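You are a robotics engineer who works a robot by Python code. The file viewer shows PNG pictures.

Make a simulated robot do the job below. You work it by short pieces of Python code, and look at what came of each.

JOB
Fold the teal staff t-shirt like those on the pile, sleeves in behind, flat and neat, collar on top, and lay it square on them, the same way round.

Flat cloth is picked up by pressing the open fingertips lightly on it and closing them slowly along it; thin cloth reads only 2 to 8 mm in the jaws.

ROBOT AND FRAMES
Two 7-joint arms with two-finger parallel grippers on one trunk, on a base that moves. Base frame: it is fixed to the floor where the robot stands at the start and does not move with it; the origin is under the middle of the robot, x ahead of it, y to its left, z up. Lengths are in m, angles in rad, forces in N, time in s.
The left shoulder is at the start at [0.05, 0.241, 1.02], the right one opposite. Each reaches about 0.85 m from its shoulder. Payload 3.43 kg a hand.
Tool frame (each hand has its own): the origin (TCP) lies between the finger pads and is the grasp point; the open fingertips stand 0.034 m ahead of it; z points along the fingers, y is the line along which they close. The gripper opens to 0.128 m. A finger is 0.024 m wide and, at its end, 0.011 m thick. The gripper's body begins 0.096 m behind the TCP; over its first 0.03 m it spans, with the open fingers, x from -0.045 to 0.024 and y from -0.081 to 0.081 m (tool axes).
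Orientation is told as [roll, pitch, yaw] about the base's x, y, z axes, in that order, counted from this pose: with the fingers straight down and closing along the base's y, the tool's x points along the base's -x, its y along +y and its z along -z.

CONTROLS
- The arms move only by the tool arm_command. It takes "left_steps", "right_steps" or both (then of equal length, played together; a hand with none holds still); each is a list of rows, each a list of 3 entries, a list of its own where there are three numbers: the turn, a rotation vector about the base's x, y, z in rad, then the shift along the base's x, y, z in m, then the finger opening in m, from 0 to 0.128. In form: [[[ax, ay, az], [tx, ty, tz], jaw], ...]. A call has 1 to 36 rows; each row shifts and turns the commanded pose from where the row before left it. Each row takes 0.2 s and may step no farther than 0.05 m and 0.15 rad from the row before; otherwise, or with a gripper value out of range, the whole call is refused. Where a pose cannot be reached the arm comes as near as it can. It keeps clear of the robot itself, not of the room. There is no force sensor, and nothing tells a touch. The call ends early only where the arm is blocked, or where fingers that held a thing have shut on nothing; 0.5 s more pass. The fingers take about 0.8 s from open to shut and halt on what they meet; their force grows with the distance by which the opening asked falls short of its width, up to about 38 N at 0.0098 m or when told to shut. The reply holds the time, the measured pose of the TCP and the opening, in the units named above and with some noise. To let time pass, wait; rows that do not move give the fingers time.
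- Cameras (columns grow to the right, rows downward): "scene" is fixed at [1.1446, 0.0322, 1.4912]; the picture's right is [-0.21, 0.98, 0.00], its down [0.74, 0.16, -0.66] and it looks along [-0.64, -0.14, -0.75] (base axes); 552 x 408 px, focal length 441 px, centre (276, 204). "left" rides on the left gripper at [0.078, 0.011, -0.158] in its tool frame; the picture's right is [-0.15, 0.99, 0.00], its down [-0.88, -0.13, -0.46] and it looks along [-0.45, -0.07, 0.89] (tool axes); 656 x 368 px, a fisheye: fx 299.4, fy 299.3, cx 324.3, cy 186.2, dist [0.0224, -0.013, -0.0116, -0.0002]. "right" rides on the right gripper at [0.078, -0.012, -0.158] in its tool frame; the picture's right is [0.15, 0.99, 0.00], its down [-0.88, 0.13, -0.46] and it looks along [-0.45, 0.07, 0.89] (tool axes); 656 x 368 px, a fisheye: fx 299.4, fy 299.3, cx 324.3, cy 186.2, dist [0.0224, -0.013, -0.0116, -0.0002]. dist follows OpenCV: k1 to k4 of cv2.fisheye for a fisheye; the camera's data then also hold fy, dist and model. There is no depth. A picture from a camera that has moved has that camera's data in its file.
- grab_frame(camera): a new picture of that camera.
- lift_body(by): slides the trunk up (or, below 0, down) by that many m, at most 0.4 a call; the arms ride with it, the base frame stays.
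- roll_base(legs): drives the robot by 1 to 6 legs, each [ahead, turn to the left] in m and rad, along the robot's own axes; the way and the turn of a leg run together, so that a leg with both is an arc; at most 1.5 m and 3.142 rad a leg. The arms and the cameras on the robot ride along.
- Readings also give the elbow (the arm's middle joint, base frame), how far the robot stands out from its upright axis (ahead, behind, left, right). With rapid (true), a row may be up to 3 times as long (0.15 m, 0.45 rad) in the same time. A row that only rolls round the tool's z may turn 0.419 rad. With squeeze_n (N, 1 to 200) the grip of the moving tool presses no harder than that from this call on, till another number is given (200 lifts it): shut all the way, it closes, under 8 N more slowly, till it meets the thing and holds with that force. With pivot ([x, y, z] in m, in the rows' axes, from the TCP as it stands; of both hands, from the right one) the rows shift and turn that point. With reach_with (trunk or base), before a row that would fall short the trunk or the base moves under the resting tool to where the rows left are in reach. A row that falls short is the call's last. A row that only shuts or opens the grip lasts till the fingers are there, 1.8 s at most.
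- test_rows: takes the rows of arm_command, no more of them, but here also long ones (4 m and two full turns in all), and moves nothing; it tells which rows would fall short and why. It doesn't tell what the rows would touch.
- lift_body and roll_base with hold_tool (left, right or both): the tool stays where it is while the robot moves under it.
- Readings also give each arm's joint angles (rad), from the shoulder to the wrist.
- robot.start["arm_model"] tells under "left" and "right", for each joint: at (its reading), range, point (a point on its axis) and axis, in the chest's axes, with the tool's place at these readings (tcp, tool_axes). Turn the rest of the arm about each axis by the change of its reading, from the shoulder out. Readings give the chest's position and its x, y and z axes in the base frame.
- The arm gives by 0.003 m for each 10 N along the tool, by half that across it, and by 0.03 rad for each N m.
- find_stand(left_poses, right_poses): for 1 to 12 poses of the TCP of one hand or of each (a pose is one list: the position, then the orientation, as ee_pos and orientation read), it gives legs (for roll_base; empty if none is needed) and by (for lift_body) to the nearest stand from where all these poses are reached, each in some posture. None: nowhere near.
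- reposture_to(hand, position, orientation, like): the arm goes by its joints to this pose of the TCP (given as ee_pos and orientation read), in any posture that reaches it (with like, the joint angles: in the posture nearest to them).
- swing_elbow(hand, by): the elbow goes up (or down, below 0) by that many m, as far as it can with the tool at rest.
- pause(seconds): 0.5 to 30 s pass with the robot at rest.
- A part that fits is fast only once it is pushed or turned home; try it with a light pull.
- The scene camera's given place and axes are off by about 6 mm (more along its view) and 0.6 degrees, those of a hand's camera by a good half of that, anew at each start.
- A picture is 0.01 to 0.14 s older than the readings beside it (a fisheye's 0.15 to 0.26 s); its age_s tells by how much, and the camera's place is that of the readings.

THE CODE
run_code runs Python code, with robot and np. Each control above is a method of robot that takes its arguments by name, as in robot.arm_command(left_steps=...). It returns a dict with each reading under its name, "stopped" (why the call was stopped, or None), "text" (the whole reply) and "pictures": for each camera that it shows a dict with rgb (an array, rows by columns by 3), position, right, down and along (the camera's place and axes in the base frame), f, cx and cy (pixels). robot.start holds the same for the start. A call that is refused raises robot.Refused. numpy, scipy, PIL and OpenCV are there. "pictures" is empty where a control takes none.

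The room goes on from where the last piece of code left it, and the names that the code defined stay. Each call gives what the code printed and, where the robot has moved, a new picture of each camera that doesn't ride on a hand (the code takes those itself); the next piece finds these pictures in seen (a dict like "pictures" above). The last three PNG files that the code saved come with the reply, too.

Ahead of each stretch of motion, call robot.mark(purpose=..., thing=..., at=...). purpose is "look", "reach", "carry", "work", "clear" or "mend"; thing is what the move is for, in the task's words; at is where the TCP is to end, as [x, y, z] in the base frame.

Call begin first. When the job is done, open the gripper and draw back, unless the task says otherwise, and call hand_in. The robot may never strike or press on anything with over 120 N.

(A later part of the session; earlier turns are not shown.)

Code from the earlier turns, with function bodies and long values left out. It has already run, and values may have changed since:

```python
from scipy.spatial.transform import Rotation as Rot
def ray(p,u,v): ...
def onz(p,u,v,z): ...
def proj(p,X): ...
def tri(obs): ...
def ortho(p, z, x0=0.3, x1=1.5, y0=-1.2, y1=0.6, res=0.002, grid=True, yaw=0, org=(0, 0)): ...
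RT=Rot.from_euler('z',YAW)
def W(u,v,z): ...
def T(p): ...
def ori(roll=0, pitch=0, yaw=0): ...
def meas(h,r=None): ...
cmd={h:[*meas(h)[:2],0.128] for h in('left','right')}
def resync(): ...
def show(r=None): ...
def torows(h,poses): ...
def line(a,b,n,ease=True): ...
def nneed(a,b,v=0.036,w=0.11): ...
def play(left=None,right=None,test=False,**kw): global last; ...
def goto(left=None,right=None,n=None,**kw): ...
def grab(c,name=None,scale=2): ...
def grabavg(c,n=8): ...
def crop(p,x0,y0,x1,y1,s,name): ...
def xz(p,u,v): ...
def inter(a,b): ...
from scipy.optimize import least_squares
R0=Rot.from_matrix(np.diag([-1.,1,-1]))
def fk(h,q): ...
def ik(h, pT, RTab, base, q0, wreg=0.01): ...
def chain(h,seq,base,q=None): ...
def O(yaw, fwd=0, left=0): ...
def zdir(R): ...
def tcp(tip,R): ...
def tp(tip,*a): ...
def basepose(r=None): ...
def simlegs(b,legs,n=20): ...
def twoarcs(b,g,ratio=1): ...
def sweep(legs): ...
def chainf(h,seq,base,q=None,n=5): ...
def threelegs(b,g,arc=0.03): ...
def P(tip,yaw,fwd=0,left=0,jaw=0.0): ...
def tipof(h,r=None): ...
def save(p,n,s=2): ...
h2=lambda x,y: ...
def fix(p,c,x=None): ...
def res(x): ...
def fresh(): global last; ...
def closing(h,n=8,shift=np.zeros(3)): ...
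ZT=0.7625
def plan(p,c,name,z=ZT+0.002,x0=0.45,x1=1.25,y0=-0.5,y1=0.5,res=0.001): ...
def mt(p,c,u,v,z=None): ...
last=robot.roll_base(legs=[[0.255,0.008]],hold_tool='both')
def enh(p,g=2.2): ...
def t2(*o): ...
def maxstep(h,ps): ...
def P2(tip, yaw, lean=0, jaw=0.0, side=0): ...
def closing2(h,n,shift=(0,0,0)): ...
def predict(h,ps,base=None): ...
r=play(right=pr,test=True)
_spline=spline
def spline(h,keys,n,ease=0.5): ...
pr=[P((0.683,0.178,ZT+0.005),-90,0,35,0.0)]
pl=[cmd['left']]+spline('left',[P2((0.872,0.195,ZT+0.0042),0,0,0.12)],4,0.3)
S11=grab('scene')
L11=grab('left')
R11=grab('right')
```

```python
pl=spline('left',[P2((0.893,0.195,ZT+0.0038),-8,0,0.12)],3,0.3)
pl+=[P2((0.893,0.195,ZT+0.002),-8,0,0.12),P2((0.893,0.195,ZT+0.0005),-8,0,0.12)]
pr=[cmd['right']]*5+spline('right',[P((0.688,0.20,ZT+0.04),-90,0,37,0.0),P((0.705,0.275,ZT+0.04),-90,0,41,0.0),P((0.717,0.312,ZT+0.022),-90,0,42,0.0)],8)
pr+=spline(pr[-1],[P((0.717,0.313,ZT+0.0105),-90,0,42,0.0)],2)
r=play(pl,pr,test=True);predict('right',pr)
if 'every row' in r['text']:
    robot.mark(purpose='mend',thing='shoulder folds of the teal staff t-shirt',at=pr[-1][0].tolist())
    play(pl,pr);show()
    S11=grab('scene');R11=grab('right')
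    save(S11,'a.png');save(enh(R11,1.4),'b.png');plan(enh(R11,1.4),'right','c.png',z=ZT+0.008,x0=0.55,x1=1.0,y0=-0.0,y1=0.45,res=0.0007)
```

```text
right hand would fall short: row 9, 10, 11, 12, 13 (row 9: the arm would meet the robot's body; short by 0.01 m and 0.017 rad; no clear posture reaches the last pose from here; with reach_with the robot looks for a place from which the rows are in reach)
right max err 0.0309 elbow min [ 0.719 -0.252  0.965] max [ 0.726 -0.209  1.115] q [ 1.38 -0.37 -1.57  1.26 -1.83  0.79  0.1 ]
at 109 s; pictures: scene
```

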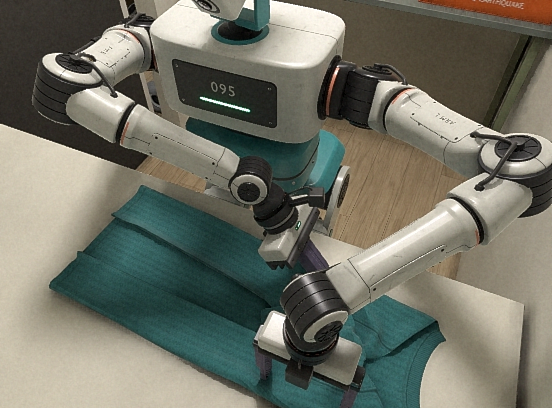

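```python
pl=spline('left',[P2((0.892,0.195,ZT+0.0038),-8,0,0.12)],3,0.3)
pl+=spline(pl[-1],[P2((0.89,0.205,ZT+0.045),-6,0,0.11),P2((0.80,0.275,ZT+0.065),-2,0,0.06),P2((0.727,0.297,ZT+0.04),0,0,0.03),P2((0.722,0.297,ZT+0.0042),0,0,0.03)],11)
r=play(pl,test=True);e=predict('left',pl)
if 'every row' in r['text'] and e[:,1].max()<0.452:
    robot.mark(purpose='mend',thing='shoulder folds of the teal staff t-shirt',at=pl[-1][0].tolist())
    play(pl);show()
    S11=grab('scene');R11=grab('right');L11=grab('left')
    save(enh(L11,1.5),'b.png');plan(enh(S11,1.4),'scene','a.png',z=ZT+0.008,x0=0.55,x1=1.0,y0=-0.36,y1=0.42,res=0.0007);plan(enh(R11,1.4),'right','c.png',z=ZT+0.008,x0=0.55,x1=1.0,y0=-0.0,y1=0.45,res=0.0007)
```

```text
every row is in reach
left max err 0.0 elbow min [0.463 0.364 1.024] max [0.646 0.449 1.09 ] q [ 2.04  1.54 -1.99  2.15 -1.53  1.61 -2.54]
left T [0.7219 0.2968 0.8005] rpy [0.1 0.2 0. ] gap 0.0302 err [-0.0002 -0.0002 -0.0002] elbow [0.46 0.45 1.02] q [2.208, 1.546, -2.154, 2.155, -1.527, 1.613, -2.541]
right T [0.6832 0.1586 0.7986] rpy [  0.1  35.3 -89.9] gap 0.0 err [0.0002 0.0001 0.0032] elbow [ 0.73 -0.25  1.11] q [1.902, -0.234, -1.904, 1.674, -1.504, 0.555, 0.386]
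base [ 0.391 -0.102] 0.6 chest [0.3622, -0.1786, 1.0186] out [0.4, 0.28, 0.61, 0.3] clock 112.6 stopped None
at 113 s; pictures: scene, b.png, a.png, c.png
```

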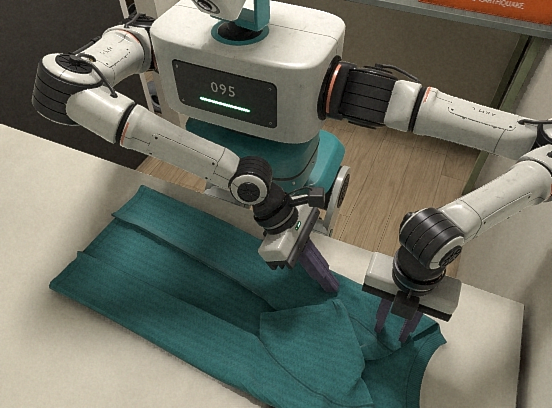

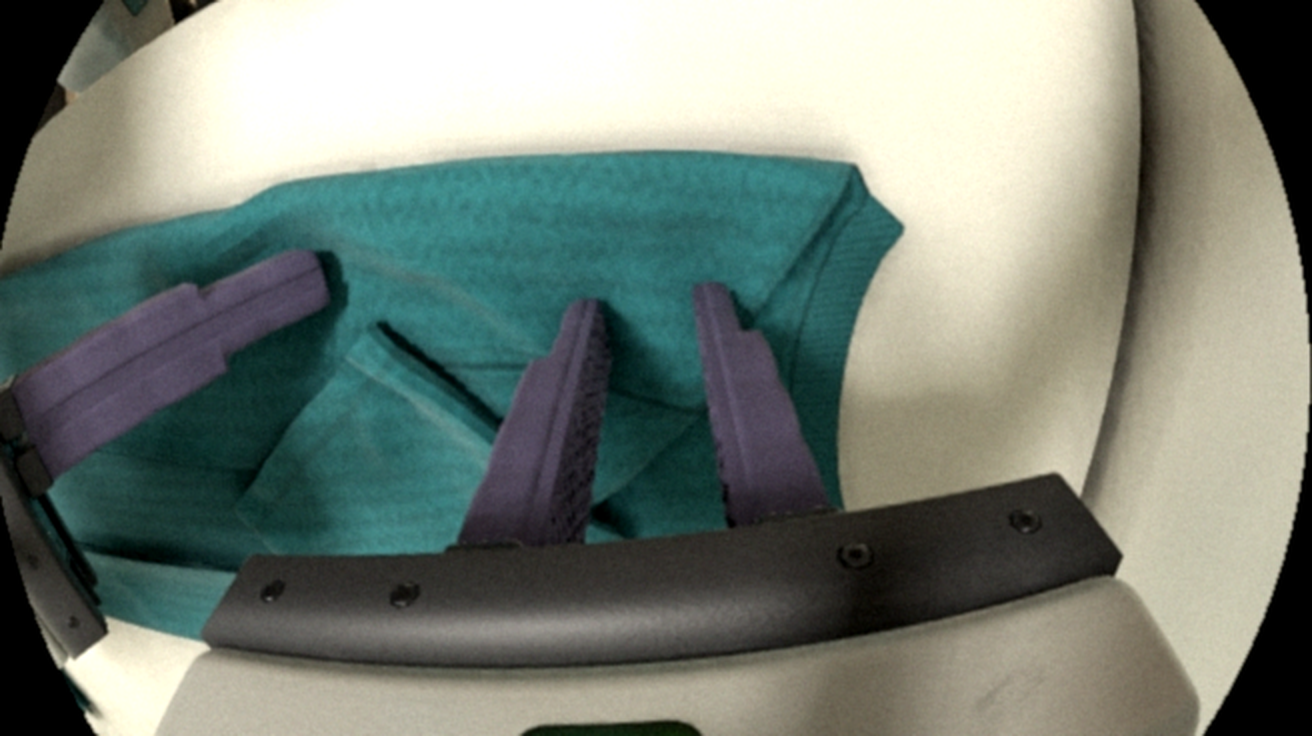

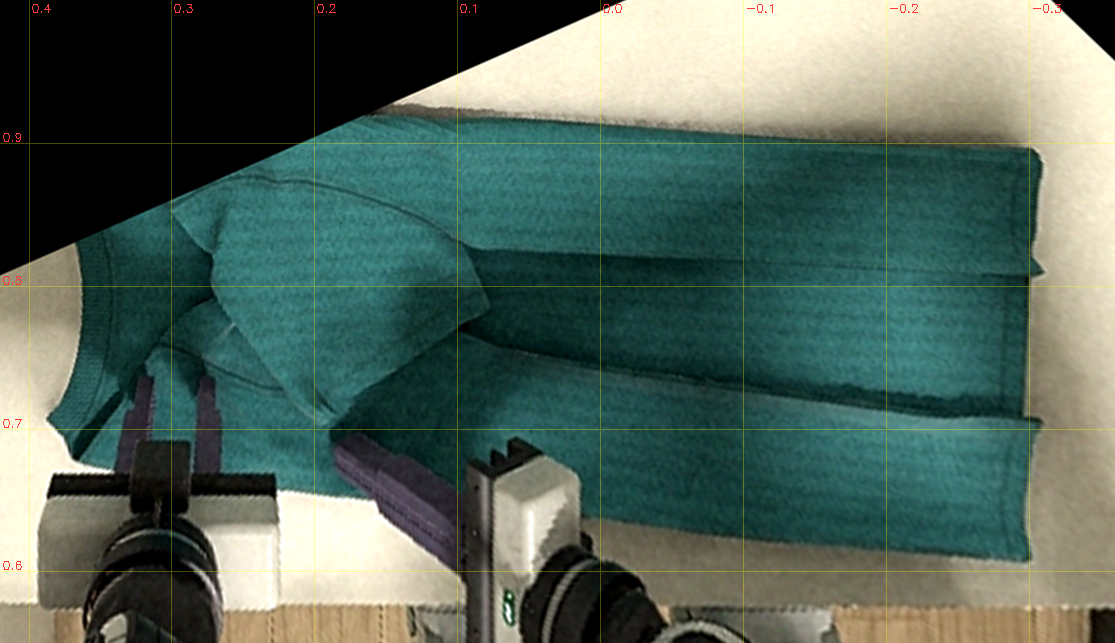

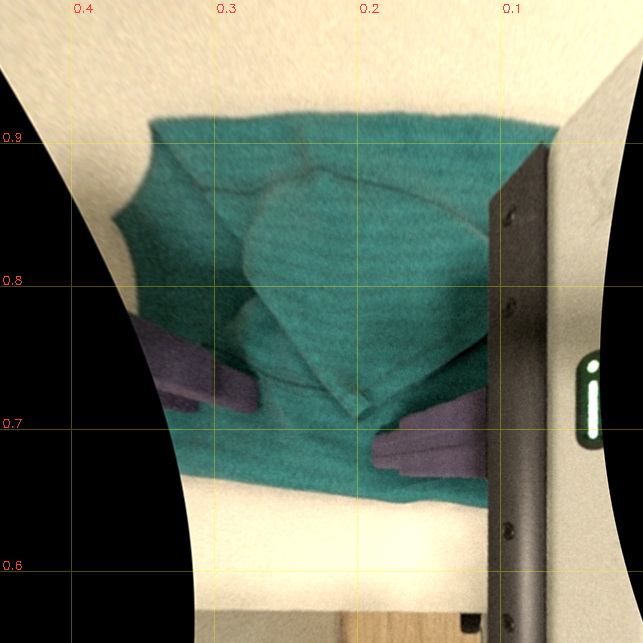

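```python
pl=spline('left',[P2((0.686,0.297,ZT+0.0042),0,0,0.03)],5,0.3)
r=play(pl,test=True);e=predict('left',pl)
if 'every row' in r['text'] and e[:,1].max()<0.453:
    robot.mark(purpose='mend',thing='shoulder folds of the teal staff t-shirt',at=pl[-1][0].tolist())
    play(pl);show()
    S11=grab('scene');R11=grab('right');L11=grab('left')
    save(enh(L11,1.5),'b.png');plan(enh(S11,1.4),'scene','a.png',z=ZT+0.008,x0=0.55,x1=1.0,y0=-0.36,y1=0.42,res=0.0007);plan(enh(R11,1.4),'right','c.png',z=ZT+0.008,x0=0.55,x1=1.0,y0=-0.0,y1=0.45,res=0.0007)
```

```text
every row is in reach
left max err 0.0 elbow min [0.429 0.449 1.003] max [0.457 0.45  1.021] q [ 2.16  1.67 -2.06  2.27 -1.55  1.68 -2.54]
left T [0.6865 0.2977 0.8001] rpy [0.1 0.1 0.1] gap 0.0302 err [ 0.0006  0.0006 -0.0006] elbow [0.43 0.45 1.  ] q [2.208, 1.684, -2.105, 2.269, -1.557, 1.693, -2.539]
right T [0.6831 0.1586 0.7986] rpy [  0.   35.3 -89.9] gap 0.0 err [0.0001 0.0001 0.0032] elbow [ 0.73 -0.25  1.11] q [1.902, -0.234, -1.904, 1.674, -1.504, 0.555, 0.386]
base [ 0.391 -0.102] 0.6 chest [0.3623, -0.1786, 1.0186] out [0.4, 0.28, 0.61, 0.3] clock 114.1 stopped None
at 114 s; pictures: scene, b.png, a.png, c.png
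```

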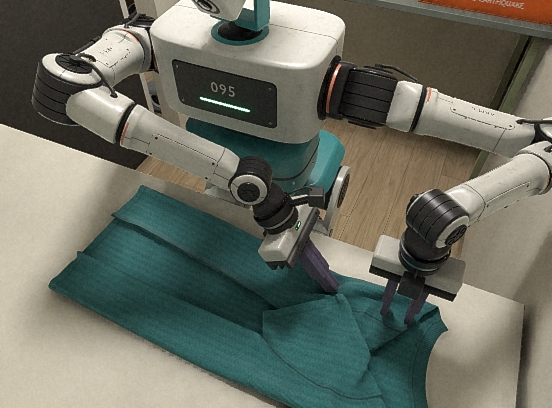

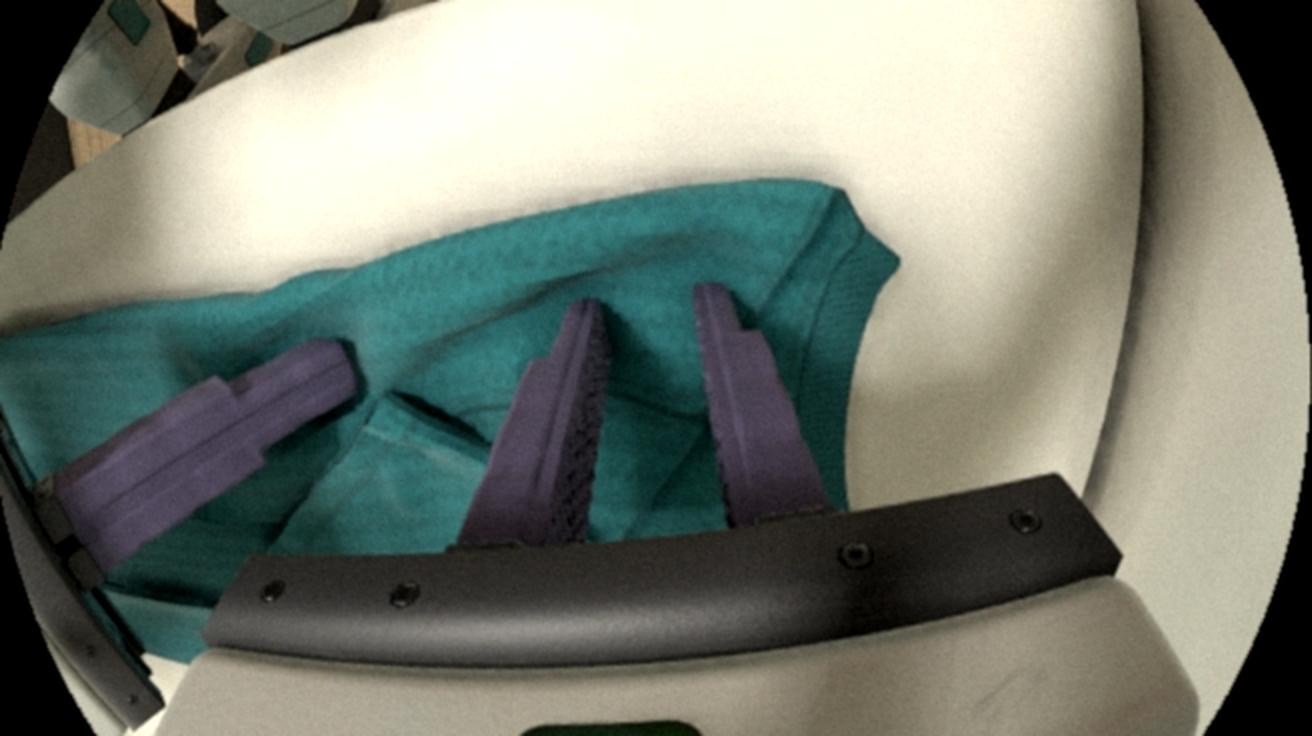

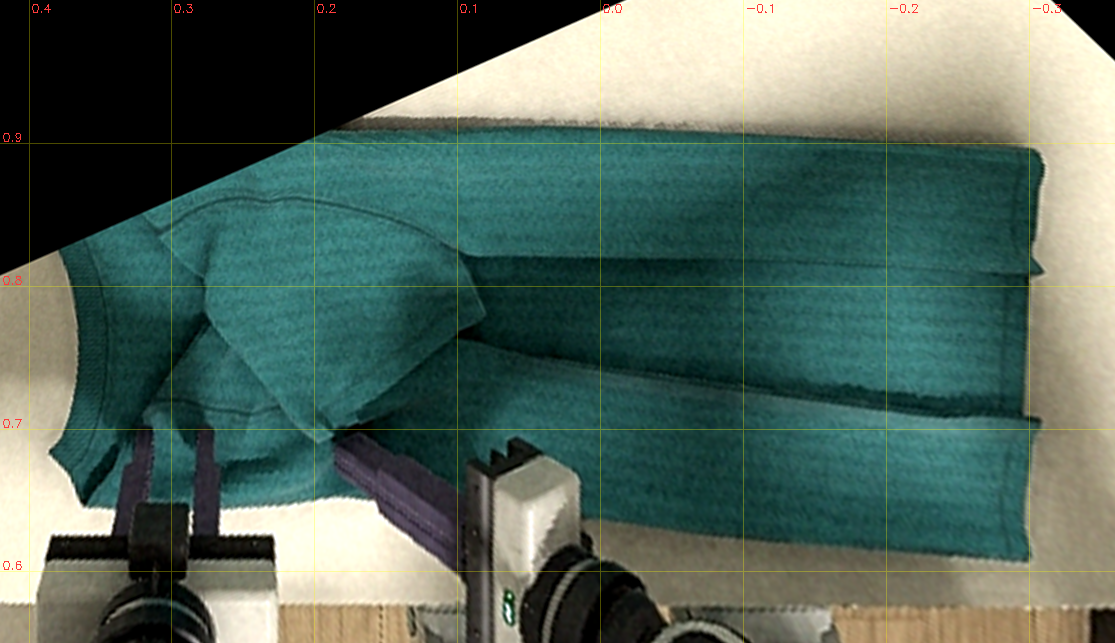

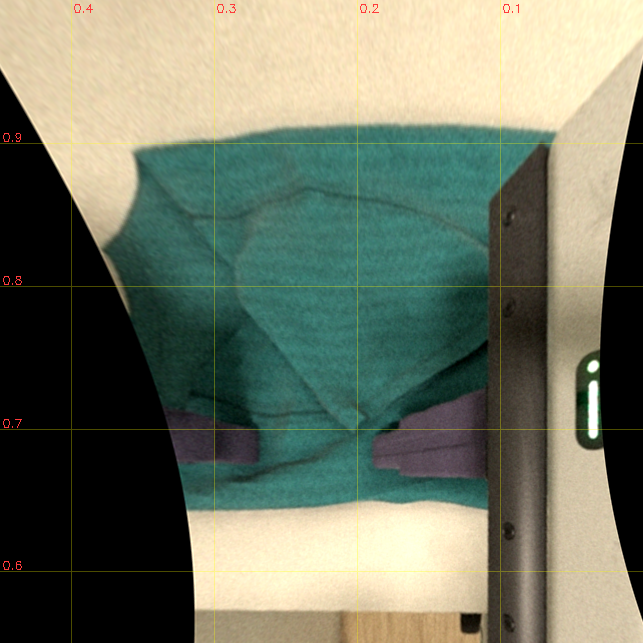

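```python
def caps(h,q,base):
    x,Rm,pts=fk(h,q);Rb=Rot.from_euler('z',np.radians(base[2]));c=np.array([base[0],base[1],base[3]])
    f=lambda p:Rb.apply(p)+c; t=lambda *v:f(x+Rm@np.array(v))
    return [(f(pts[1]),f(pts[3]),0.055),(f(pts[3]),f(pts[5]),0.05),(f(pts[5]),t(0,0,-0.15),0.048),(t(-0.01,-0.055,-0.122),t(-0.01,0.055,-0.122),0.04),(t(0.04,0,-0.175),t(0.085,0,-0.168),0.025),(t(0,0,-0.1),t(0,0,0.015),0.02)]
def capd(A,B):
    s=np.linspace(0,1,12)[:,None];m=9
    for a0,a1,ra in A:
        for b0,b1,rb in B:
            m=min(m,np.linalg.norm((a0+(a1-a0)*s)[:,None]-(b0+(b1-b0)*s)[None],axis=2).min()-ra-rb)
    return m
def walld(A):
    s=np.linspace(0,1,8)[:,None];m=9
    for a0,a1,r in A:
        for p in a0+(a1-a0)*s:
            m=min(m,0.525-p[1]-r,p[1]+0.965-r,np.hypot(max(0.58-p[0],0),max(p[1]+0.862,0))-r,1.305-p[0]-r)
    return m
def bodyd(A,base):
    Rb=Rot.from_euler('z',np.radians(base[2]));s=np.linspace(0,1,8)[:,None];m=9
    for a0,a1,r in A[1:]:
        for p in Rb.inv().apply(a0+(a1-a0)*s-[base[0],base[1],base[3]]):
            d=np.maximum(np.abs(p-[0,0,-0.075])-[0.10,0.125,0.15],0);m=min(m,np.linalg.norm(d)-0.045-r)
    return m
def hipd(base):
    a=abs(np.radians(base[2]));return 0.567-(base[0]+0.095*np.cos(a)+0.105*np.sin(a)+0.05)
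def pose_of(h,q,base):
    p,Rm,_=fk(h,q);Rb=Rot.from_euler('z',np.radians(base[2]))
    return [RT.apply(Rb.apply(p)+[base[0],base[1],base[3]]),RT*Rb*Rot.from_matrix(Rm)*R0.inv(),0]
def simseq(steps,Q=None,n=5):
    Q=Q or {h:np.array(last[h+'_joint angles']) for h in cmd};Q=dict(Q);pb=None
    for nm,base,gl,gr in steps:
        pb=pb or base;G=dict(left=gl,right=gr);Ls={h:line(pose_of(h,Q[h],pb),G[h],n,False) for h in G};E={h:0 for h in G};d=w=bd=9
        for i in range(n):
            b=tuple(np.array(pb)+(np.array(base)-pb)*(i+1)/n)
            for h in G:
                Q[h],e,er,el=ik(h,T(Ls[h][i][0]),Ls[h][i][1],b,Q[h]);E[h]=max(E[h],e+0.1*er)
            A,B=caps('left',Q['left'],b),caps('right',Q['right'],b);d=min(d,capd(A,B));w=min(w,walld(A),walld(B));bd=min(bd,bodyd(A,b),bodyd(B,b))
        pb=base
        print('%-8s errL %.3f errR %.3f arms %.3f wall %.3f body %.3f hip %.3f'%(nm,E['left'],E['right'],d,w,bd,hipd(base)),'elR',B[0][1].round(2),'\n      qL',Q['left'].round(2),'qR',Q['right'].round(2))
    return Q
Ba=(0.37,-0.32,-20,1.12);Bb=(0.37,-0.32,12,1.12);Bc=(0.37,-0.32,-20,1.15)
z=ZT
steps=[('pre0',Ba,P((0.87,-0.15,z+0.12),60),P((0.66,-0.33,z+0.12),-130)),('pre',Ba,P((0.87,-0.275,z+0.08),150),P((0.635,-0.275,z+0.08),-180)),
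('grip',Ba,P((0.87,-0.275,z),180),P((0.635,-0.275,z),-180)),
('pull',Ba,P((0.87,-0.45,z+0.12),180),P((0.635,-0.45,z+0.12),-180)),
('lift',Ba,P((0.87,-0.52,z+0.3),180,0,-15),P((0.635,-0.52,z+0.3),-180,0,-10)),
('apex',Ba,P((0.87,-0.38,z+0.3),180,0,-25),P((0.64,-0.38,z+0.3),-180,0,-10)),
('turn',Bb,P((0.87,-0.38,z+0.3),180,0,-25),P((0.64,-0.38,z+0.3),-180,0,-10)),
('mid',Bb,P((0.87,-0.22,z+0.18),180,0,-35),P((0.65,-0.22,z+0.18),-180,0,-15)),
('end',Bb,P((0.87,-0.09,z+0.035),180,0,-45),P((0.655,-0.09,z+0.035),-180,0,-10)),
('grip2',Bb,P((0.87,-0.37,z+0.01),180,0,0),P((0.65,-0.37,z+0.01),-180,0,10)),
('turn2',Bc,P((0.87,-0.37,z+0.01),180,0,15),P((0.65,-0.37,z+0.01),-180,0,15)),
('lift2',Bc,P((0.87,-0.27,z+0.38),180,0,0),P((0.65,-0.27,z+0.38),-180,0,0)),
('rot',Bc,P((0.88,-0.35,z+0.42),225,15,-15),P((0.725,-0.505,z+0.42),-135,15,-15)),
('rot2',Bc,P((0.9,-0.50,z+0.42),270,50,0),P((0.9,-0.72,z+0.42),-90,50,0)),
('far',Bc,P2((1.15,-0.564,z+0.39),255,0,0,75),P2((1.15,-0.784,z+0.39),-105,0,0,75)),
('half',Bc,P2((1.0,-0.564,z+0.22),260,0,0,62),P2((1.0,-0.784,z+0.22),-100,0,0,62)),
('final',Bc,P2((0.855,-0.564,z+0.07),262,0,0,50),P2((0.855,-0.784,z+0.07),-100,0,0,50))]
print(zdir(steps[-1][2][1]),zdir(steps[-1][3][1]))
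Q=simseq(steps,dict(left=np.array([2.26,1.08,-2.04,1.95,-1.22,1.6,-2.35]),right=np.array([2.2,0.68,-2.1,1.89,-0.97,1.44,-0.56])))
```

```text
[ 0.75858935 -0.10661278 -0.64278761] [ 0.75440651 -0.13302222 -0.64278761]
pre0     errL 0.000 errR 0.000 arms 0.070 wall 0.057 body 0.036 hip 0.022 elR [ 0.61 -0.61  1.25] 
      qL [ 2.12  1.14 -2.13  1.96 -1.38  1.45 -1.01] qR [ 2.02 -0.1  -1.79  1.84 -1.18  1.22  0.6 ]
pre      errL 0.000 errR 0.000 arms 0.041 wall 0.213 body 0.026 hip 0.022 elR [ 0.6  -0.52  1.28] 
      qL [ 2.03  0.71 -2.21  1.82 -1.29  1.19  0.77] qR [ 2.19 -0.37 -1.93  1.77 -1.01  0.95  1.49]
grip     errL 0.000 errR 0.000 arms 0.070 wall 0.264 body 0.033 hip 0.022 elR [ 0.64 -0.54  1.18] 
      qL [ 1.89  0.65 -2.29  1.78 -1.41  1.02  1.34] qR [ 1.82 -0.37 -1.99  1.73 -1.4   1.04  1.66]
pull     errL 0.000 errR 0.000 arms 0.077 wall 0.087 body 0.035 hip 0.022 elR [ 0.56 -0.72  1.26] 
      qL [ 1.95  0.19 -2.05  1.34 -1.09  1.29  1.34] qR [ 2.08  0.29 -1.89  2.16 -1.24  1.18  1.38]
lift     errL 0.000 errR 0.000 arms 0.077 wall 0.083 body 0.083 hip 0.022 elR [ 0.48 -0.73  1.33] 
      qL [ 2.09  0.16 -1.77  1.09 -0.99  1.47  1.27] qR [ 2.4   0.42 -1.72  1.94 -0.87  1.67  1.09]
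apex     errL 0.000 errR 0.000 arms 0.076 wall 0.115 body 0.053 hip 0.022 elR [ 0.54 -0.62  1.35] 
      qL [ 2.15  0.76 -1.77  1.65 -1.    1.33  1.24] qR [ 2.39 -0.   -1.6   1.69 -0.8   1.63  1.28]
turn     errL 0.000 errR 0.000 arms 0.076 wall 0.174 body 0.055 hip 0.032 elR [ 0.66 -0.63  1.35] 
      qL [ 1.99 -0.11 -1.61  0.88 -0.89  1.44  0.82] qR [ 2.52  0.48 -1.75  2.08 -0.68  1.62  1.68]
mid      errL 0.000 errR 0.000 arms 0.065 wall 0.215 body 0.061 hip 0.032 elR [ 0.7  -0.43  1.3 ] 
      qL [ 1.7   0.46 -1.63  1.34 -0.96  1.23  0.58] qR [ 2.21 -0.15 -1.85  1.65 -0.86  1.47  1.78]
end      errL 0.000 errR 0.017 arms 0.065 wall 0.280 body 0.103 hip 0.032 elR [ 0.71 -0.36  1.07] 
      qL [ 1.35  0.64 -1.61  1.06 -0.83  1.25 -0.02] qR [ 1.38 -0.37 -1.57  1.23 -1.72  1.71  1.82]
grip2    errL 0.003 errR 0.000 arms 0.063 wall 0.097 body 0.061 hip 0.032 elR [ 0.72 -0.71  1.03] 
      qL [ 1.39 -0.37 -1.58  0.74 -1.73  1.48  0.9 ] qR [ 1.18  0.82 -1.56  2.48 -2.    1.44  1.86]
turn2    errL 0.000 errR 0.000 arms 0.062 wall 0.075 body 0.073 hip 0.022 elR [ 0.57 -0.73  1.03] 
      qL [ 1.41  0.27 -1.71  1.3  -1.71  1.61  1.41] qR [ 1.16  0.31 -1.59  2.02 -1.93  1.35  1.35]
lift2    errL 0.000 errR 0.000 arms 0.056 wall 0.109 body 0.048 hip 0.022 elR [ 0.61 -0.54  1.29] 
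      qL [ 2.13  0.67 -1.54  1.46 -1.15  1.98  1.24] qR [ 2.03 -0.33 -1.07  1.33 -1.19  1.98  1.5 ]
rot      errL 0.000 errR 0.000 arms 0.045 wall 0.113 body 0.070 hip 0.022 elR [ 0.54 -0.7   1.34] 
      qL [ 2.38  0.65 -1.76  1.59 -1.11  1.55  2.13] qR [ 2.23  0.25 -1.36  1.63 -1.25  1.97  0.26]
rot2     errL 0.003 errR 0.000 arms 0.045 wall 0.028 body 0.105 hip 0.022 elR [ 0.45 -0.84  1.24] 
      qL [ 2.91 -0.37 -2.54  1.45 -0.73  0.95  2.97] qR [ 1.97  0.86 -1.45  1.66 -1.68  1.19 -1.05]
far      errL 0.029 errR 0.000 arms 0.047 wall 0.022 body 0.108 hip 0.022 elR [ 0.6  -0.72  1.19] 
      qL [ 1.8   0.05 -1.75  0.96 -2.55  1.    2.97] qR [ 1.69  0.25 -1.55  0.68 -2.27  0.51 -0.81]
half     errL 0.012 errR 0.000 arms 0.054 wall 0.005 body 0.182 hip 0.022 elR [ 0.48 -0.84  1.14] 
      qL [ 1.37  0.03 -1.4   1.38 -2.83  1.56  2.97] qR [ 1.52  0.79 -1.63  1.53 -2.47  0.67 -0.53]
final    errL 0.045 errR 0.000 arms 0.058 wall 0.008 body 0.138 hip 0.022 elR [ 0.39 -0.87  1.1 ] 
      qL [ 1.08 -0.08 -1.36  1.46 -2.83  1.73  2.97] qR [ 1.29  1.08 -1.7   1.87 -2.65  0.69 -0.39]
at 114 s; pictures: none, as the robot has not moved
```

```python
Ba=(0.37,-0.31,-20,1.12);Bb=(0.37,-0.31,12,1.12);Bc=(0.37,-0.31,-20,1.15)
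steps=[('pre',Ba,P((0.869,-0.275,z+0.10),0),P((0.637,-0.275,z+0.10),-180)),
('grip',Ba,P((0.869,-0.275,z),0),P((0.637,-0.275,z),-180)),
('pull',Ba,P((0.87,-0.45,z+0.12),0),P((0.637,-0.45,z+0.12),-180)),
('lift',Ba,P((0.87,-0.54,z+0.3),0,0,-15),P((0.637,-0.54,z+0.3),-180,0,-10)),
('apex',Ba,P((0.87,-0.39,z+0.3),0,0,-25),P((0.64,-0.39,z+0.3),-180,0,-10)),
('turn',Bb,P((0.87,-0.39,z+0.3),0,0,-25),P((0.64,-0.39,z+0.3),-180,0,-10)),
('mid',Bb,P((0.87,-0.24,z+0.18),0,0,-35),P((0.65,-0.24,z+0.18),-180,0,-15)),
('end',Bb,P((0.87,-0.11,z+0.035),0,0,-45),P((0.65,-0.11,z+0.035),-180,0,-10)),
('up',Bb,P((0.87,-0.2,z+0.12),0,0,-20),P((0.65,-0.2,z+0.12),-180,0,0)),
('turn2',Bc,P((0.87,-0.37,z+0.1),0,-5,15),P((0.65,-0.37,z+0.1),-180,0,15)),
('grip2',Bc,P((0.87,-0.37,z+0.01),0,-5,15),P((0.65,-0.37,z+0.01),-180,0,15)),
('lift2',Bc,P((0.87,-0.27,z+0.38),0,-5,0),P((0.65,-0.27,z+0.38),-180,0,0)),
('rot',Bc,P((0.88,-0.35,z+0.42),45,10,-20),P((0.725,-0.505,z+0.42),-135,15,-15)),
('rot2',Bc,P2((0.95,-0.50,z+0.42),68,0,0,50),P2((0.95,-0.72,z+0.42),-98,0,0,-50)),
('far',Bc,P2((1.15,-0.564,z+0.39),66,0,0,-75),P2((1.15,-0.78,z+0.39),-102,0,0,75)),
('half',Bc,P2((1.0,-0.564,z+0.22),68,0,0,-62),P2((1.0,-0.78,z+0.22),-100,0,0,62)),
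('final',Bc,P2((0.855,-0.564,z+0.07),70,0,0,-50),P2((0.855,-0.78,z+0.07),-100,0,0,50))]
steps[13]=('rot2',Bc,P2((0.95,-0.50,z+0.42),68,0,0,-50),P2((0.95,-0.72,z+0.42),-98,0,0,50))
print(zdir(steps[-1][2][1]),zdir(steps[-1][3][1]))
Q=simseq(steps,dict(left=np.array([2.1,0.8,-2.1,1.85,-1.3,1.3,-1.9]),right=np.array([2.19,-0.3,-1.93,1.77,-1.01,0.95,1.49])))
b=basepose()
mk=lambda x:[[-0.09,0.],[0.03,float(x[1])],[float(x[0]),0.],[0.08,float(np.radians(-20-b[2])-x[1])]]
legs=mk(least_squares(lambda x:simlegs(b,mk(x))[-1][:2]-[0.37,-0.31],[0.15,-1.4]).x);print(legs)
tr=simlegs(b,legs,5);print(np.c_[tr[:,:2],np.degrees(tr[:,2])].round(3))
```

```text
[ 0.71984631 -0.26200263 -0.64278761] [ 0.75440651 -0.13302222 -0.64278761]
pre      errL 0.000 errR 0.000 arms 0.010 wall 0.272 body 0.035 hip 0.022 elR [ 0.6  -0.53  1.29] 
      qL [ 2.01  0.71 -2.11  1.81 -1.29  1.27 -1.83] qR [ 2.2  -0.3  -1.89  1.8  -1.01  1.    1.48]
grip     errL 0.000 errR 0.000 arms 0.012 wall 0.274 body 0.035 hip 0.022 elR [ 0.63 -0.53  1.2 ] 
      qL [ 1.78  0.68 -2.14  1.77 -1.48  1.12 -1.77] qR [ 1.87 -0.37 -2.03  1.76 -1.35  0.98  1.64]
pull     errL 0.000 errR 0.000 arms 0.012 wall 0.097 body 0.039 hip 0.022 elR [ 0.55 -0.71  1.27] 
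      qL [ 1.91  0.17 -2.    1.3  -1.14  1.33 -1.79] qR [ 2.13  0.3  -1.95  2.17 -1.2   1.13  1.33]
lift     errL 0.000 errR 0.000 arms 0.013 wall 0.091 body 0.090 hip 0.022 elR [ 0.46 -0.74  1.33] 
      qL [ 2.04  0.06 -1.71  0.94 -1.04  1.51 -1.89] qR [ 2.45  0.49 -1.8   1.96 -0.88  1.65  1.  ]
apex     errL 0.000 errR 0.000 arms 0.017 wall 0.119 body 0.059 hip 0.022 elR [ 0.53 -0.62  1.35] 
      qL [ 2.07  0.7  -1.67  1.61 -1.05  1.36 -1.86] qR [ 2.4   0.06 -1.62  1.73 -0.81  1.63  1.26]
turn     errL 0.000 errR 0.000 arms 0.030 wall 0.164 body 0.054 hip 0.032 elR [ 0.65 -0.64  1.35] 
      qL [ 1.96 -0.17 -1.55  0.82 -0.97  1.47 -2.3 ] qR [ 2.55  0.54 -1.77  2.13 -0.67  1.63  1.65]
mid      errL 0.000 errR 0.000 arms 0.031 wall 0.202 body 0.056 hip 0.032 elR [ 0.7  -0.45  1.31] 
      qL [ 1.65  0.4  -1.55  1.34 -1.04  1.24 -2.48] qR [ 2.24 -0.06 -1.87  1.78 -0.86  1.43  1.79]
end      errL 0.000 errR 0.000 arms 0.045 wall 0.290 body 0.096 hip 0.032 elR [ 0.72 -0.35  1.13] 
      qL [ 1.07  0.57 -1.07  1.12 -1.27  1.4  -2.97] qR [ 1.61 -0.37 -1.8   1.3  -1.42  1.52  1.86]
up       errL 0.000 errR 0.000 arms 0.036 wall 0.287 body 0.091 hip 0.032 elR [ 0.77 -0.48  1.17] 
      qL [ 1.43  0.34 -1.29  1.34 -1.51  1.52 -2.37] qR [ 1.73  0.08 -1.59  1.92 -1.43  1.51  2.05]
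turn2    errL 0.000 errR 0.000 arms 0.016 wall 0.074 body 0.078 hip 0.022 elR [ 0.59 -0.73  1.15] 
      qL [ 1.56  0.24 -1.65  1.23 -1.52  1.76 -1.79] qR [ 1.56  0.33 -1.65  2.11 -1.59  1.24  1.42]
grip2    errL 0.000 errR 0.000 arms 0.018 wall 0.074 body 0.085 hip 0.022 elR [ 0.58 -0.73  1.07] 
      qL [ 1.42  0.21 -1.72  1.15 -1.62  1.62 -1.82] qR [ 1.32  0.33 -1.74  2.03 -1.84  1.2   1.38]
lift2    errL 0.000 errR 0.000 arms 0.018 wall 0.104 body 0.049 hip 0.022 elR [ 0.61 -0.54  1.29] 
      qL [ 2.15  0.61 -1.62  1.34 -1.07  1.98 -1.96] qR [ 2.03 -0.3  -1.08  1.36 -1.18  1.98  1.5 ]
rot      errL 0.000 errR 0.000 arms 0.004 wall 0.116 body 0.071 hip 0.022 elR [ 0.54 -0.7   1.34] 
      qL [ 2.23  0.68 -1.58  1.54 -1.13  1.6  -1.02] qR [ 2.23  0.27 -1.36  1.65 -1.25  1.97  0.25]
rot2     errL 0.000 errR 0.000 arms 0.014 wall 0.042 body 0.165 hip 0.022 elR [ 0.49 -0.8   1.25] 
      qL [ 2.36  0.24 -1.91  1.56 -1.65  1.19 -0.25] qR [ 2.    0.7  -1.54  1.47 -1.77  1.18 -0.93]
far      errL 0.000 errR 0.000 arms 0.050 wall 0.039 body 0.169 hip 0.022 elR [ 0.6  -0.72  1.2 ] 
      qL [ 2.03  0.04 -2.22  1.03 -2.27  0.66  0.04] qR [ 1.73  0.27 -1.68  0.65 -2.03  0.42 -0.94]
half     errL 0.000 errR 0.000 arms 0.046 wall 0.012 body 0.166 hip 0.022 elR [ 0.48 -0.83  1.15] 
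      qL [ 1.98 -0.01 -2.22  1.52 -2.35  1.02  0.4 ] qR [ 1.59  0.79 -1.73  1.52 -2.46  0.62 -0.49]
final    errL 0.000 errR 0.000 arms 0.037 wall 0.015 body 0.141 hip 0.022 elR [ 0.39 -0.86  1.11] 
      qL [ 1.65 -0.13 -2.12  1.63 -2.41  1.33  0.53] qR [ 1.37  1.08 -1.79  1.86 -2.65  0.66 -0.36]
[[-0.09, 0.0], [0.03, -1.5436100450583377], [0.1271523348671736, 0.0], [0.08, 1.1840860014281296]]
[[  0.373  -0.103   0.599]
 [  0.355  -0.103   0.599]
 [  0.337  -0.103   0.599]
 [  0.319  -0.103   0.599]
 [  0.301  -0.103   0.599]
 [  0.307  -0.104 -17.089]
 [  0.313  -0.107 -34.778]
 [  0.317  -0.111 -52.466]
 [  0.32   -0.116 -70.155]
 [  0.321  -0.122 -87.843]
 [  0.322  -0.147 -87.843]
 [  0.323  -0.173 -87.843]
 [  0.324  -0.198 -87.843]
 [  0.325  -0.224 -87.843]
 [  0.326  -0.249 -87.843]
 [  0.328  -0.265 -74.275]
 [  0.334  -0.28  -60.706]
 [  0.344  -0.293 -47.137]
 [  0.356  -0.303 -33.569]
 [  0.37   -0.31  -20.   ]]
at 114 s; pictures: none, as the robot has not moved
```

```python
def check(pl,pr,base=None):
    base=base or basepose();Q={h:np.array(last[h+'_joint angles']) for h in cmd};n=max(len(pl or []),len(pr or []));d=w=bd=9;E=0;wi=0
    for i in range(n):
        for h,ps in(('left',pl),('right',pr)):
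            if ps:
                p=ps[min(i,len(ps)-1)];Q[h],e,er,el=ik(h,T(p[0]),p[1],base,Q[h]);E=max(E,e+0.1*er)
        A,B=caps('left',Q['left'],base),caps('right',Q['right'],base);d=min(d,capd(A,B));ww=min(walld(A),walld(B))
        if ww<w:w=ww;wi=i
        bd=min(bd,bodyd(A,base),bodyd(B,base))
    print('err %.3f arms %.3f wall %.3f (row %d) body %.3f'%(E,d,w,wi,bd),'qL',Q['left'].round(2),'qR',Q['right'].round(2),'elR',B[0][1].round(2))
    r=play(pl,pr,test=True)
    return 'every row' in r['text'] and w>0.005
robot.mark(purpose='clear',thing='the teal staff t-shirt',at=(cmd['left'][0]+[0,0,0.1]).tolist())
last=robot.lift_body(by=0.10);resync();show()
pl=spline('left',[P((0.83,0.19,ZT+0.13),20,-6,0,0.04)],10);pr=spline('right',[P((0.64,0.0,ZT+0.13),-160,0,8,0.04)],10)
if check(pl,pr):
    robot.mark(purpose='reach',thing='hem of the teal staff t-shirt',at=pl[-1][0].tolist())
    play(pl,pr);show();sweep(legs)
    S12=grab('scene');save(S12,'a.png');save(enh(grab('left'),1.4),'b.png')
```

```text
left T [0.6863 0.2975 0.8991] rpy [0.1 0.3 0. ] gap 0.0302 err [0. 0. 0.] elbow [0.43 0.45 1.1 ] q [2.199, 1.682, -2.101, 2.271, -1.559, 1.689, -2.538]
right T [0.6833 0.1581 0.8943] rpy [ -0.   35.  -89.9] gap 0.0 err [0. 0. 0.] elbow [ 0.72 -0.25  1.21] q [1.899, -0.239, -1.913, 1.67, -1.508, 0.552, 0.389]
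base [ 0.391 -0.102] 0.6 chest [0.3627, -0.1783, 1.1189] out [0.4, 0.28, 0.62, 0.3] clock 115.8 stopped None
err 0.000 arms 0.062 wall 0.020 (row 0) body 0.029 qL [ 2.08  0.89 -2.12  1.74 -1.21  1.46 -2.08] qR [ 2.38 -0.13 -1.96  1.99 -0.9   0.77  1.38] elR [ 0.66 -0.28  1.33]
every row is in reach
left T [0.8329 0.1896 0.9275] rpy [ 2.   5.2 20.1] gap 0.0394 err [-0.0007 -0.0002  0.0012] elbow [0.62 0.38 1.2 ] q [2.04, 0.918, -2.059, 1.754, -1.25, 1.492, -2.058]
right T [ 0.6398 -0.0052  0.9268] rpy [  -7.4    2.5 -160.2] gap 0.041 err [-0.0003 -0.0004  0.0006] elbow [ 0.69 -0.3   1.3 ] q [2.224, -0.079, -1.868, 1.986, -1.077, 0.916, 1.496]
base [ 0.391 -0.102] 0.6 chest [0.3626, -0.1784, 1.1193] out [0.52, 0.28, 0.55, 0.3] clock 118.9 stopped None
left_elbow [ 0.53 -0.47  1.2 ] [0.87 0.38 1.2 ] [0.76 0.06 1.2 ]
right_elbow [ 0.13 -0.65  1.3 ] [ 0.69 -0.3   1.3 ] [ 0.58 -0.6   1.3 ]
left_ee_pos [ 0.62 -0.68  0.93] [0.89 0.19 0.93] [ 0.89 -0.19  0.93]
right_ee_pos [ 0.42 -0.49  0.93] [ 0.64 -0.01  0.93] [ 0.64 -0.31  0.93]
at 119 s; pictures: scene, a.png, b.png
```

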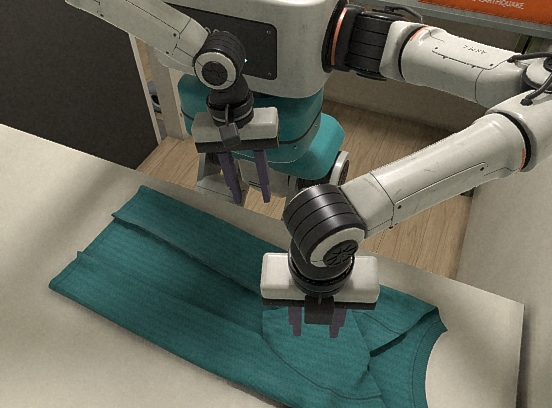

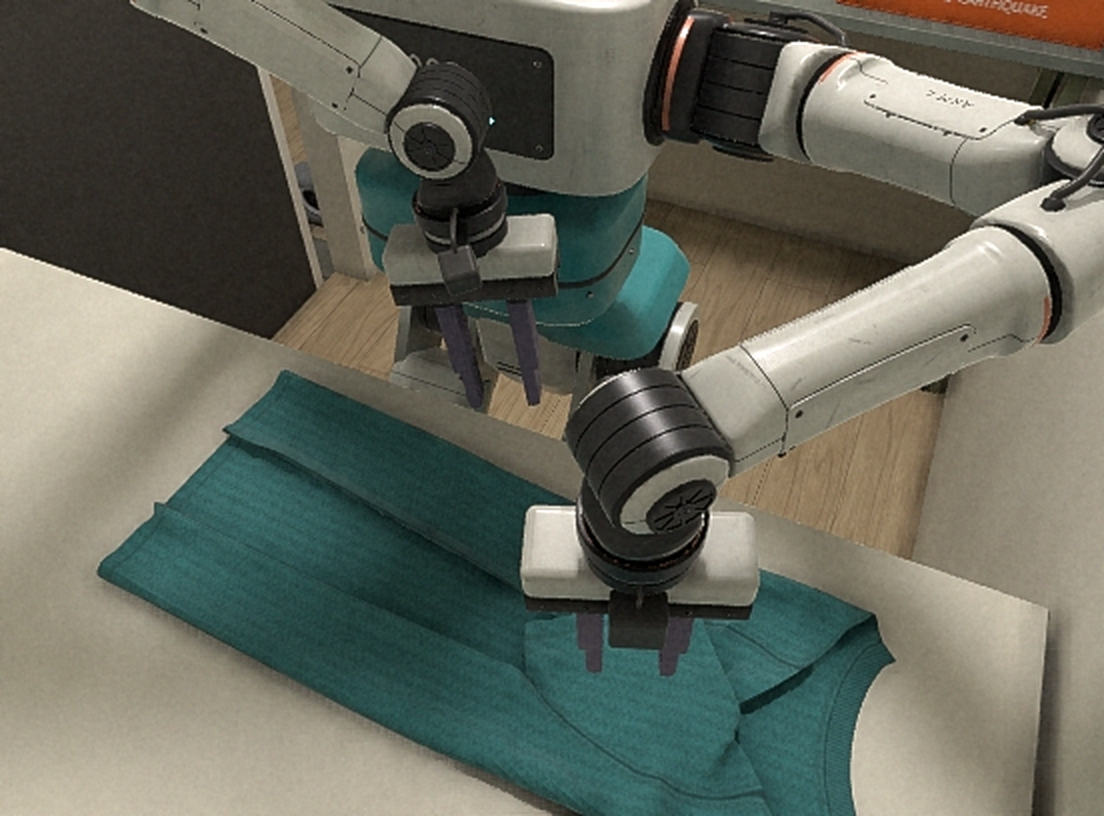

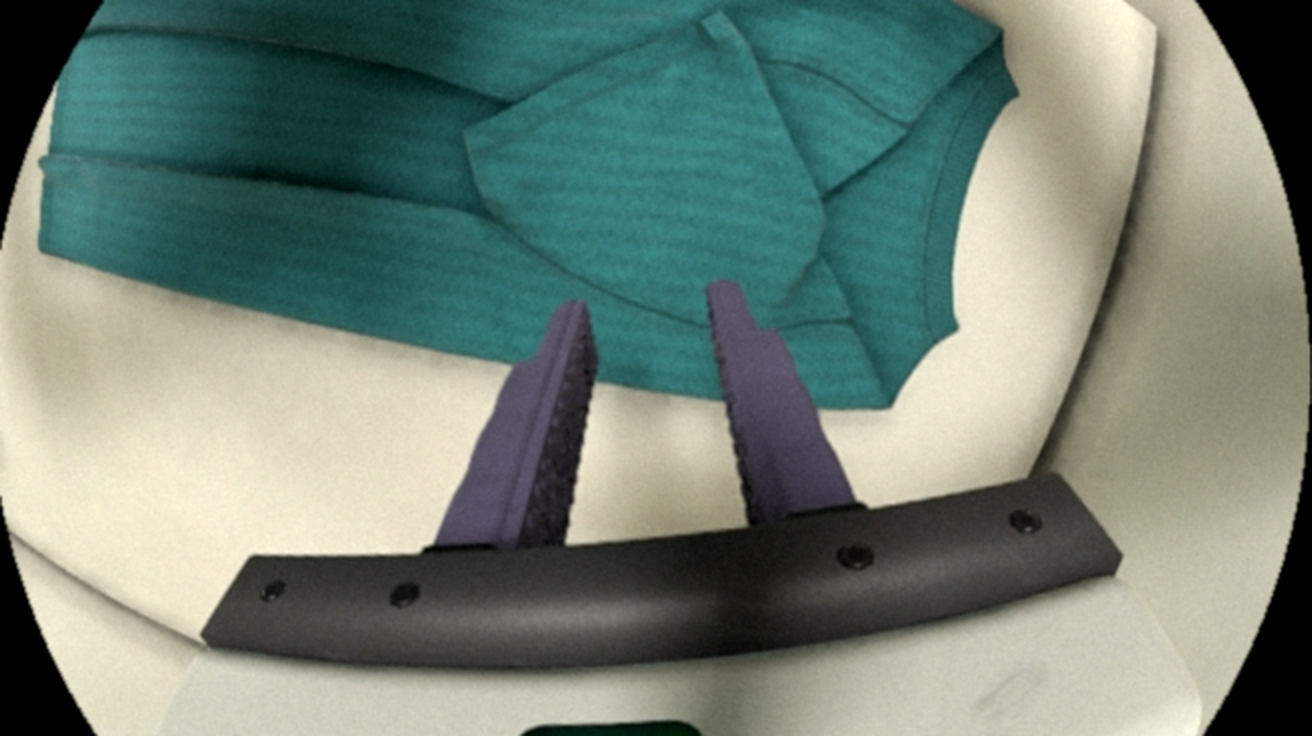

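```python
robot.mark(purpose='reach',thing='hem of the teal staff t-shirt',at=W(0.89,-0.19,0.93).tolist())
last=robot.roll_base(legs=legs);resync();show()
S13=grab('scene');L13=grabavg('left',3);R13=grab('right')
save(enh(L13,1.3),'a.png');save(R13,'b.png');plan(enh(S13,1.4),'scene','c.png',z=ZT+0.008,x0=0.55,x1=1.0,y0=-0.36,y1=0.42,res=0.0007)
```

```text
left T [ 0.8825 -0.2033  0.9268] rpy [ 2.1  5.4 -1.3] gap 0.0394 err [0. 0. 0.] elbow [0.76 0.05 1.2 ] q [2.035, 0.915, -2.058, 1.747, -1.248, 1.496, -2.059]
right T [ 0.6312 -0.3133  0.927 ] rpy [ -7.4   2.5 178.4] gap 0.041 err [0. 0. 0.] elbow [ 0.57 -0.6   1.3 ] q [2.224, -0.079, -1.866, 1.986, -1.075, 0.918, 1.496]
base [ 0.365 -0.311] -21.5 chest [0.2939, -0.3795, 1.1193] out [0.52, 0.28, 0.55, 0.3] clock 128.1 stopped None
at 128 s; pictures: scene, a.png, b.png, c.png
```

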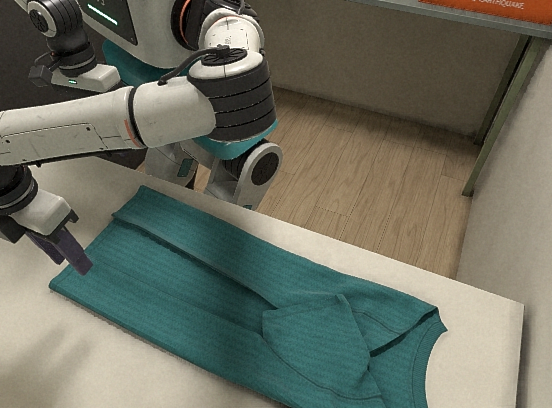

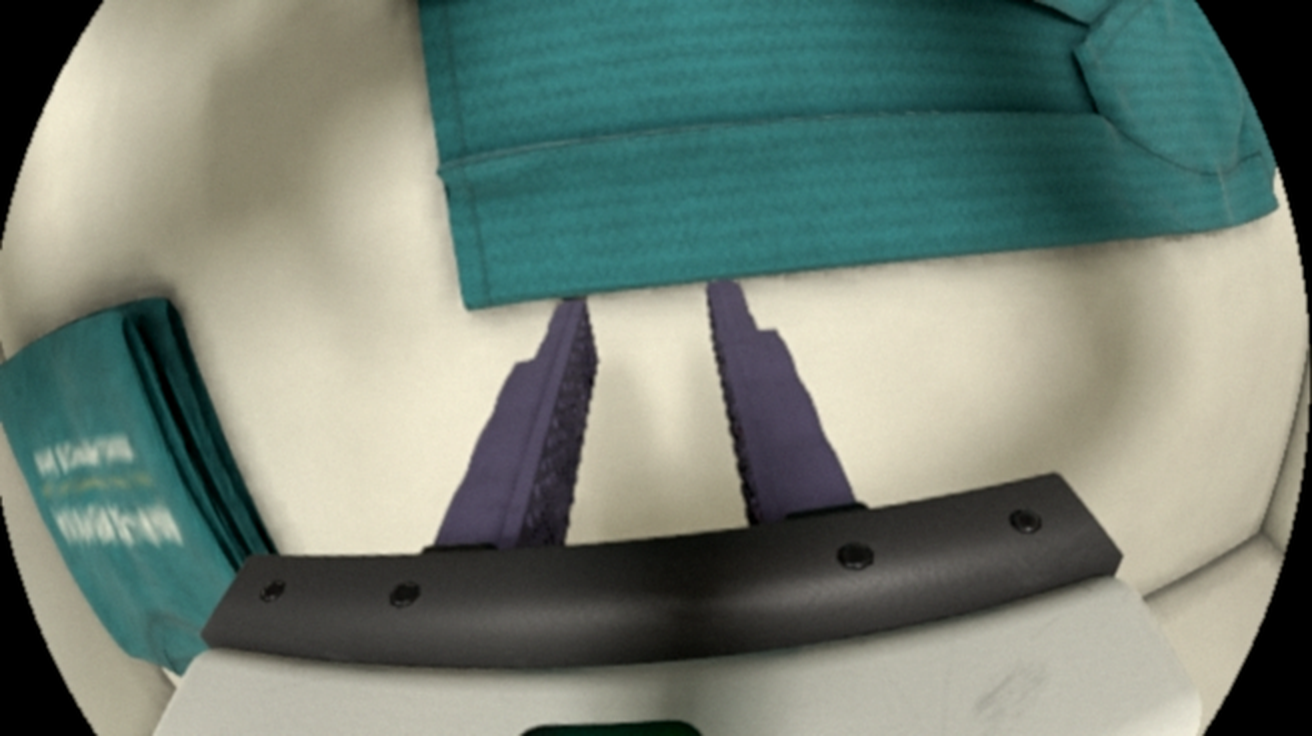

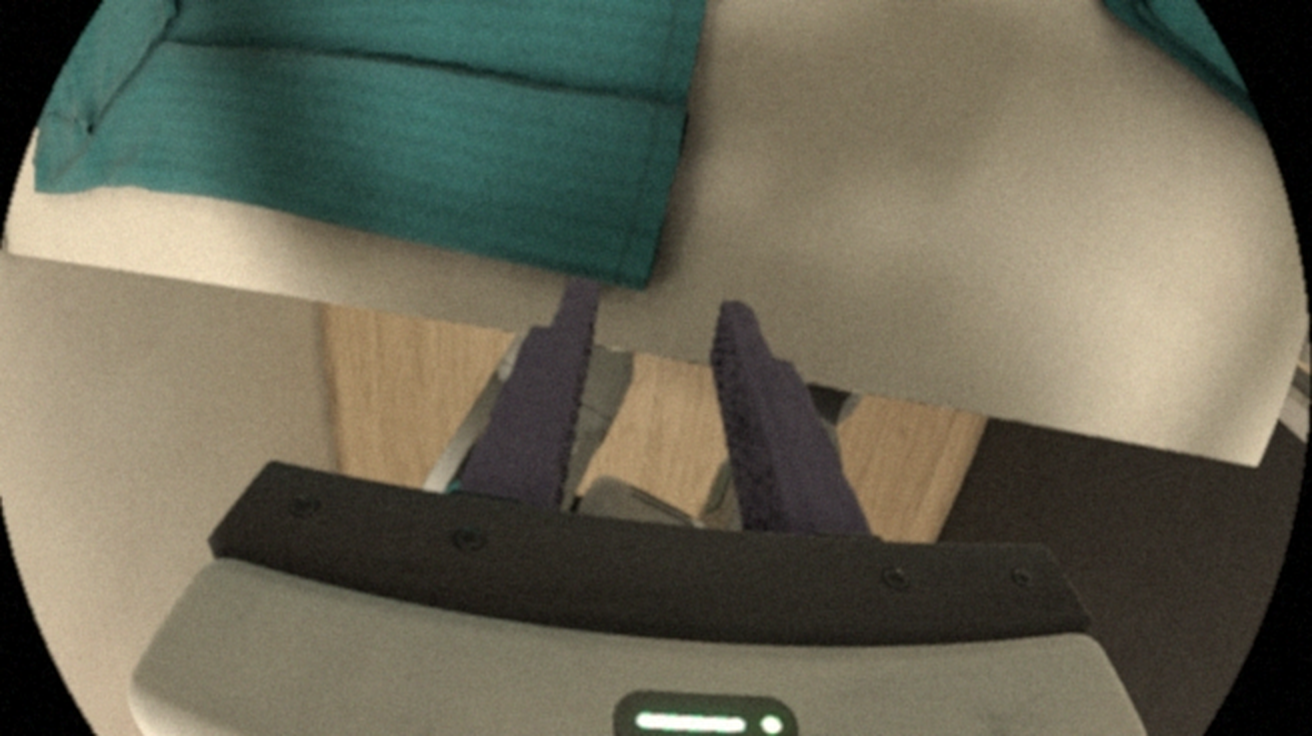

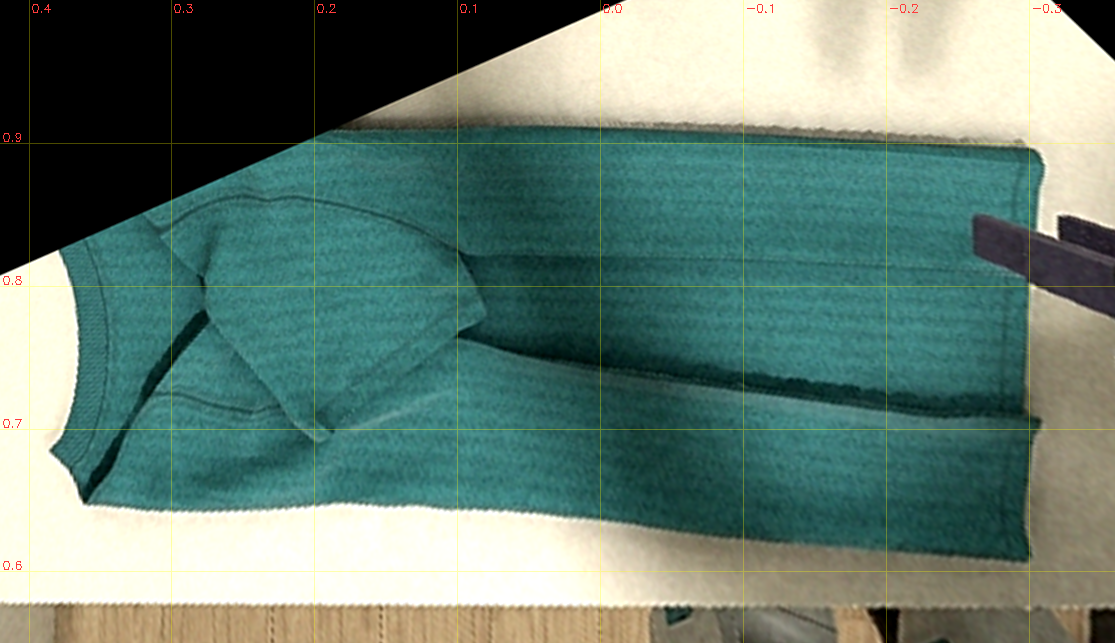

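```python
plan(enh(L13,1.3),'left','a.png',z=ZT+0.006,x0=0.78,x1=0.98,y0=-0.38,y1=-0.15,res=0.0004)
plan(enh(R13,1.3),'right','b.png',z=ZT+0.006,x0=0.54,x1=0.76,y0=-0.38,y1=-0.15,res=0.0004)
crop(enh(L13,1.5),0,135,150,345,5,'c.png')
t2((fix(L13,'left'),*h2(468,309)),(fix(S13,'scene'),49,285))
t2((fix(R13,'right'),*h2(646,288)),(fix(S13,'scene'),142,186))
```

```text
[ 0.8905 -0.3102] h 0.0028 [0.0003, 0.0003]
[ 0.6102 -0.2943] h 0.0102 [0.0022, 0.0022]
at 128 s; pictures: a.png, b.png, c.png
```

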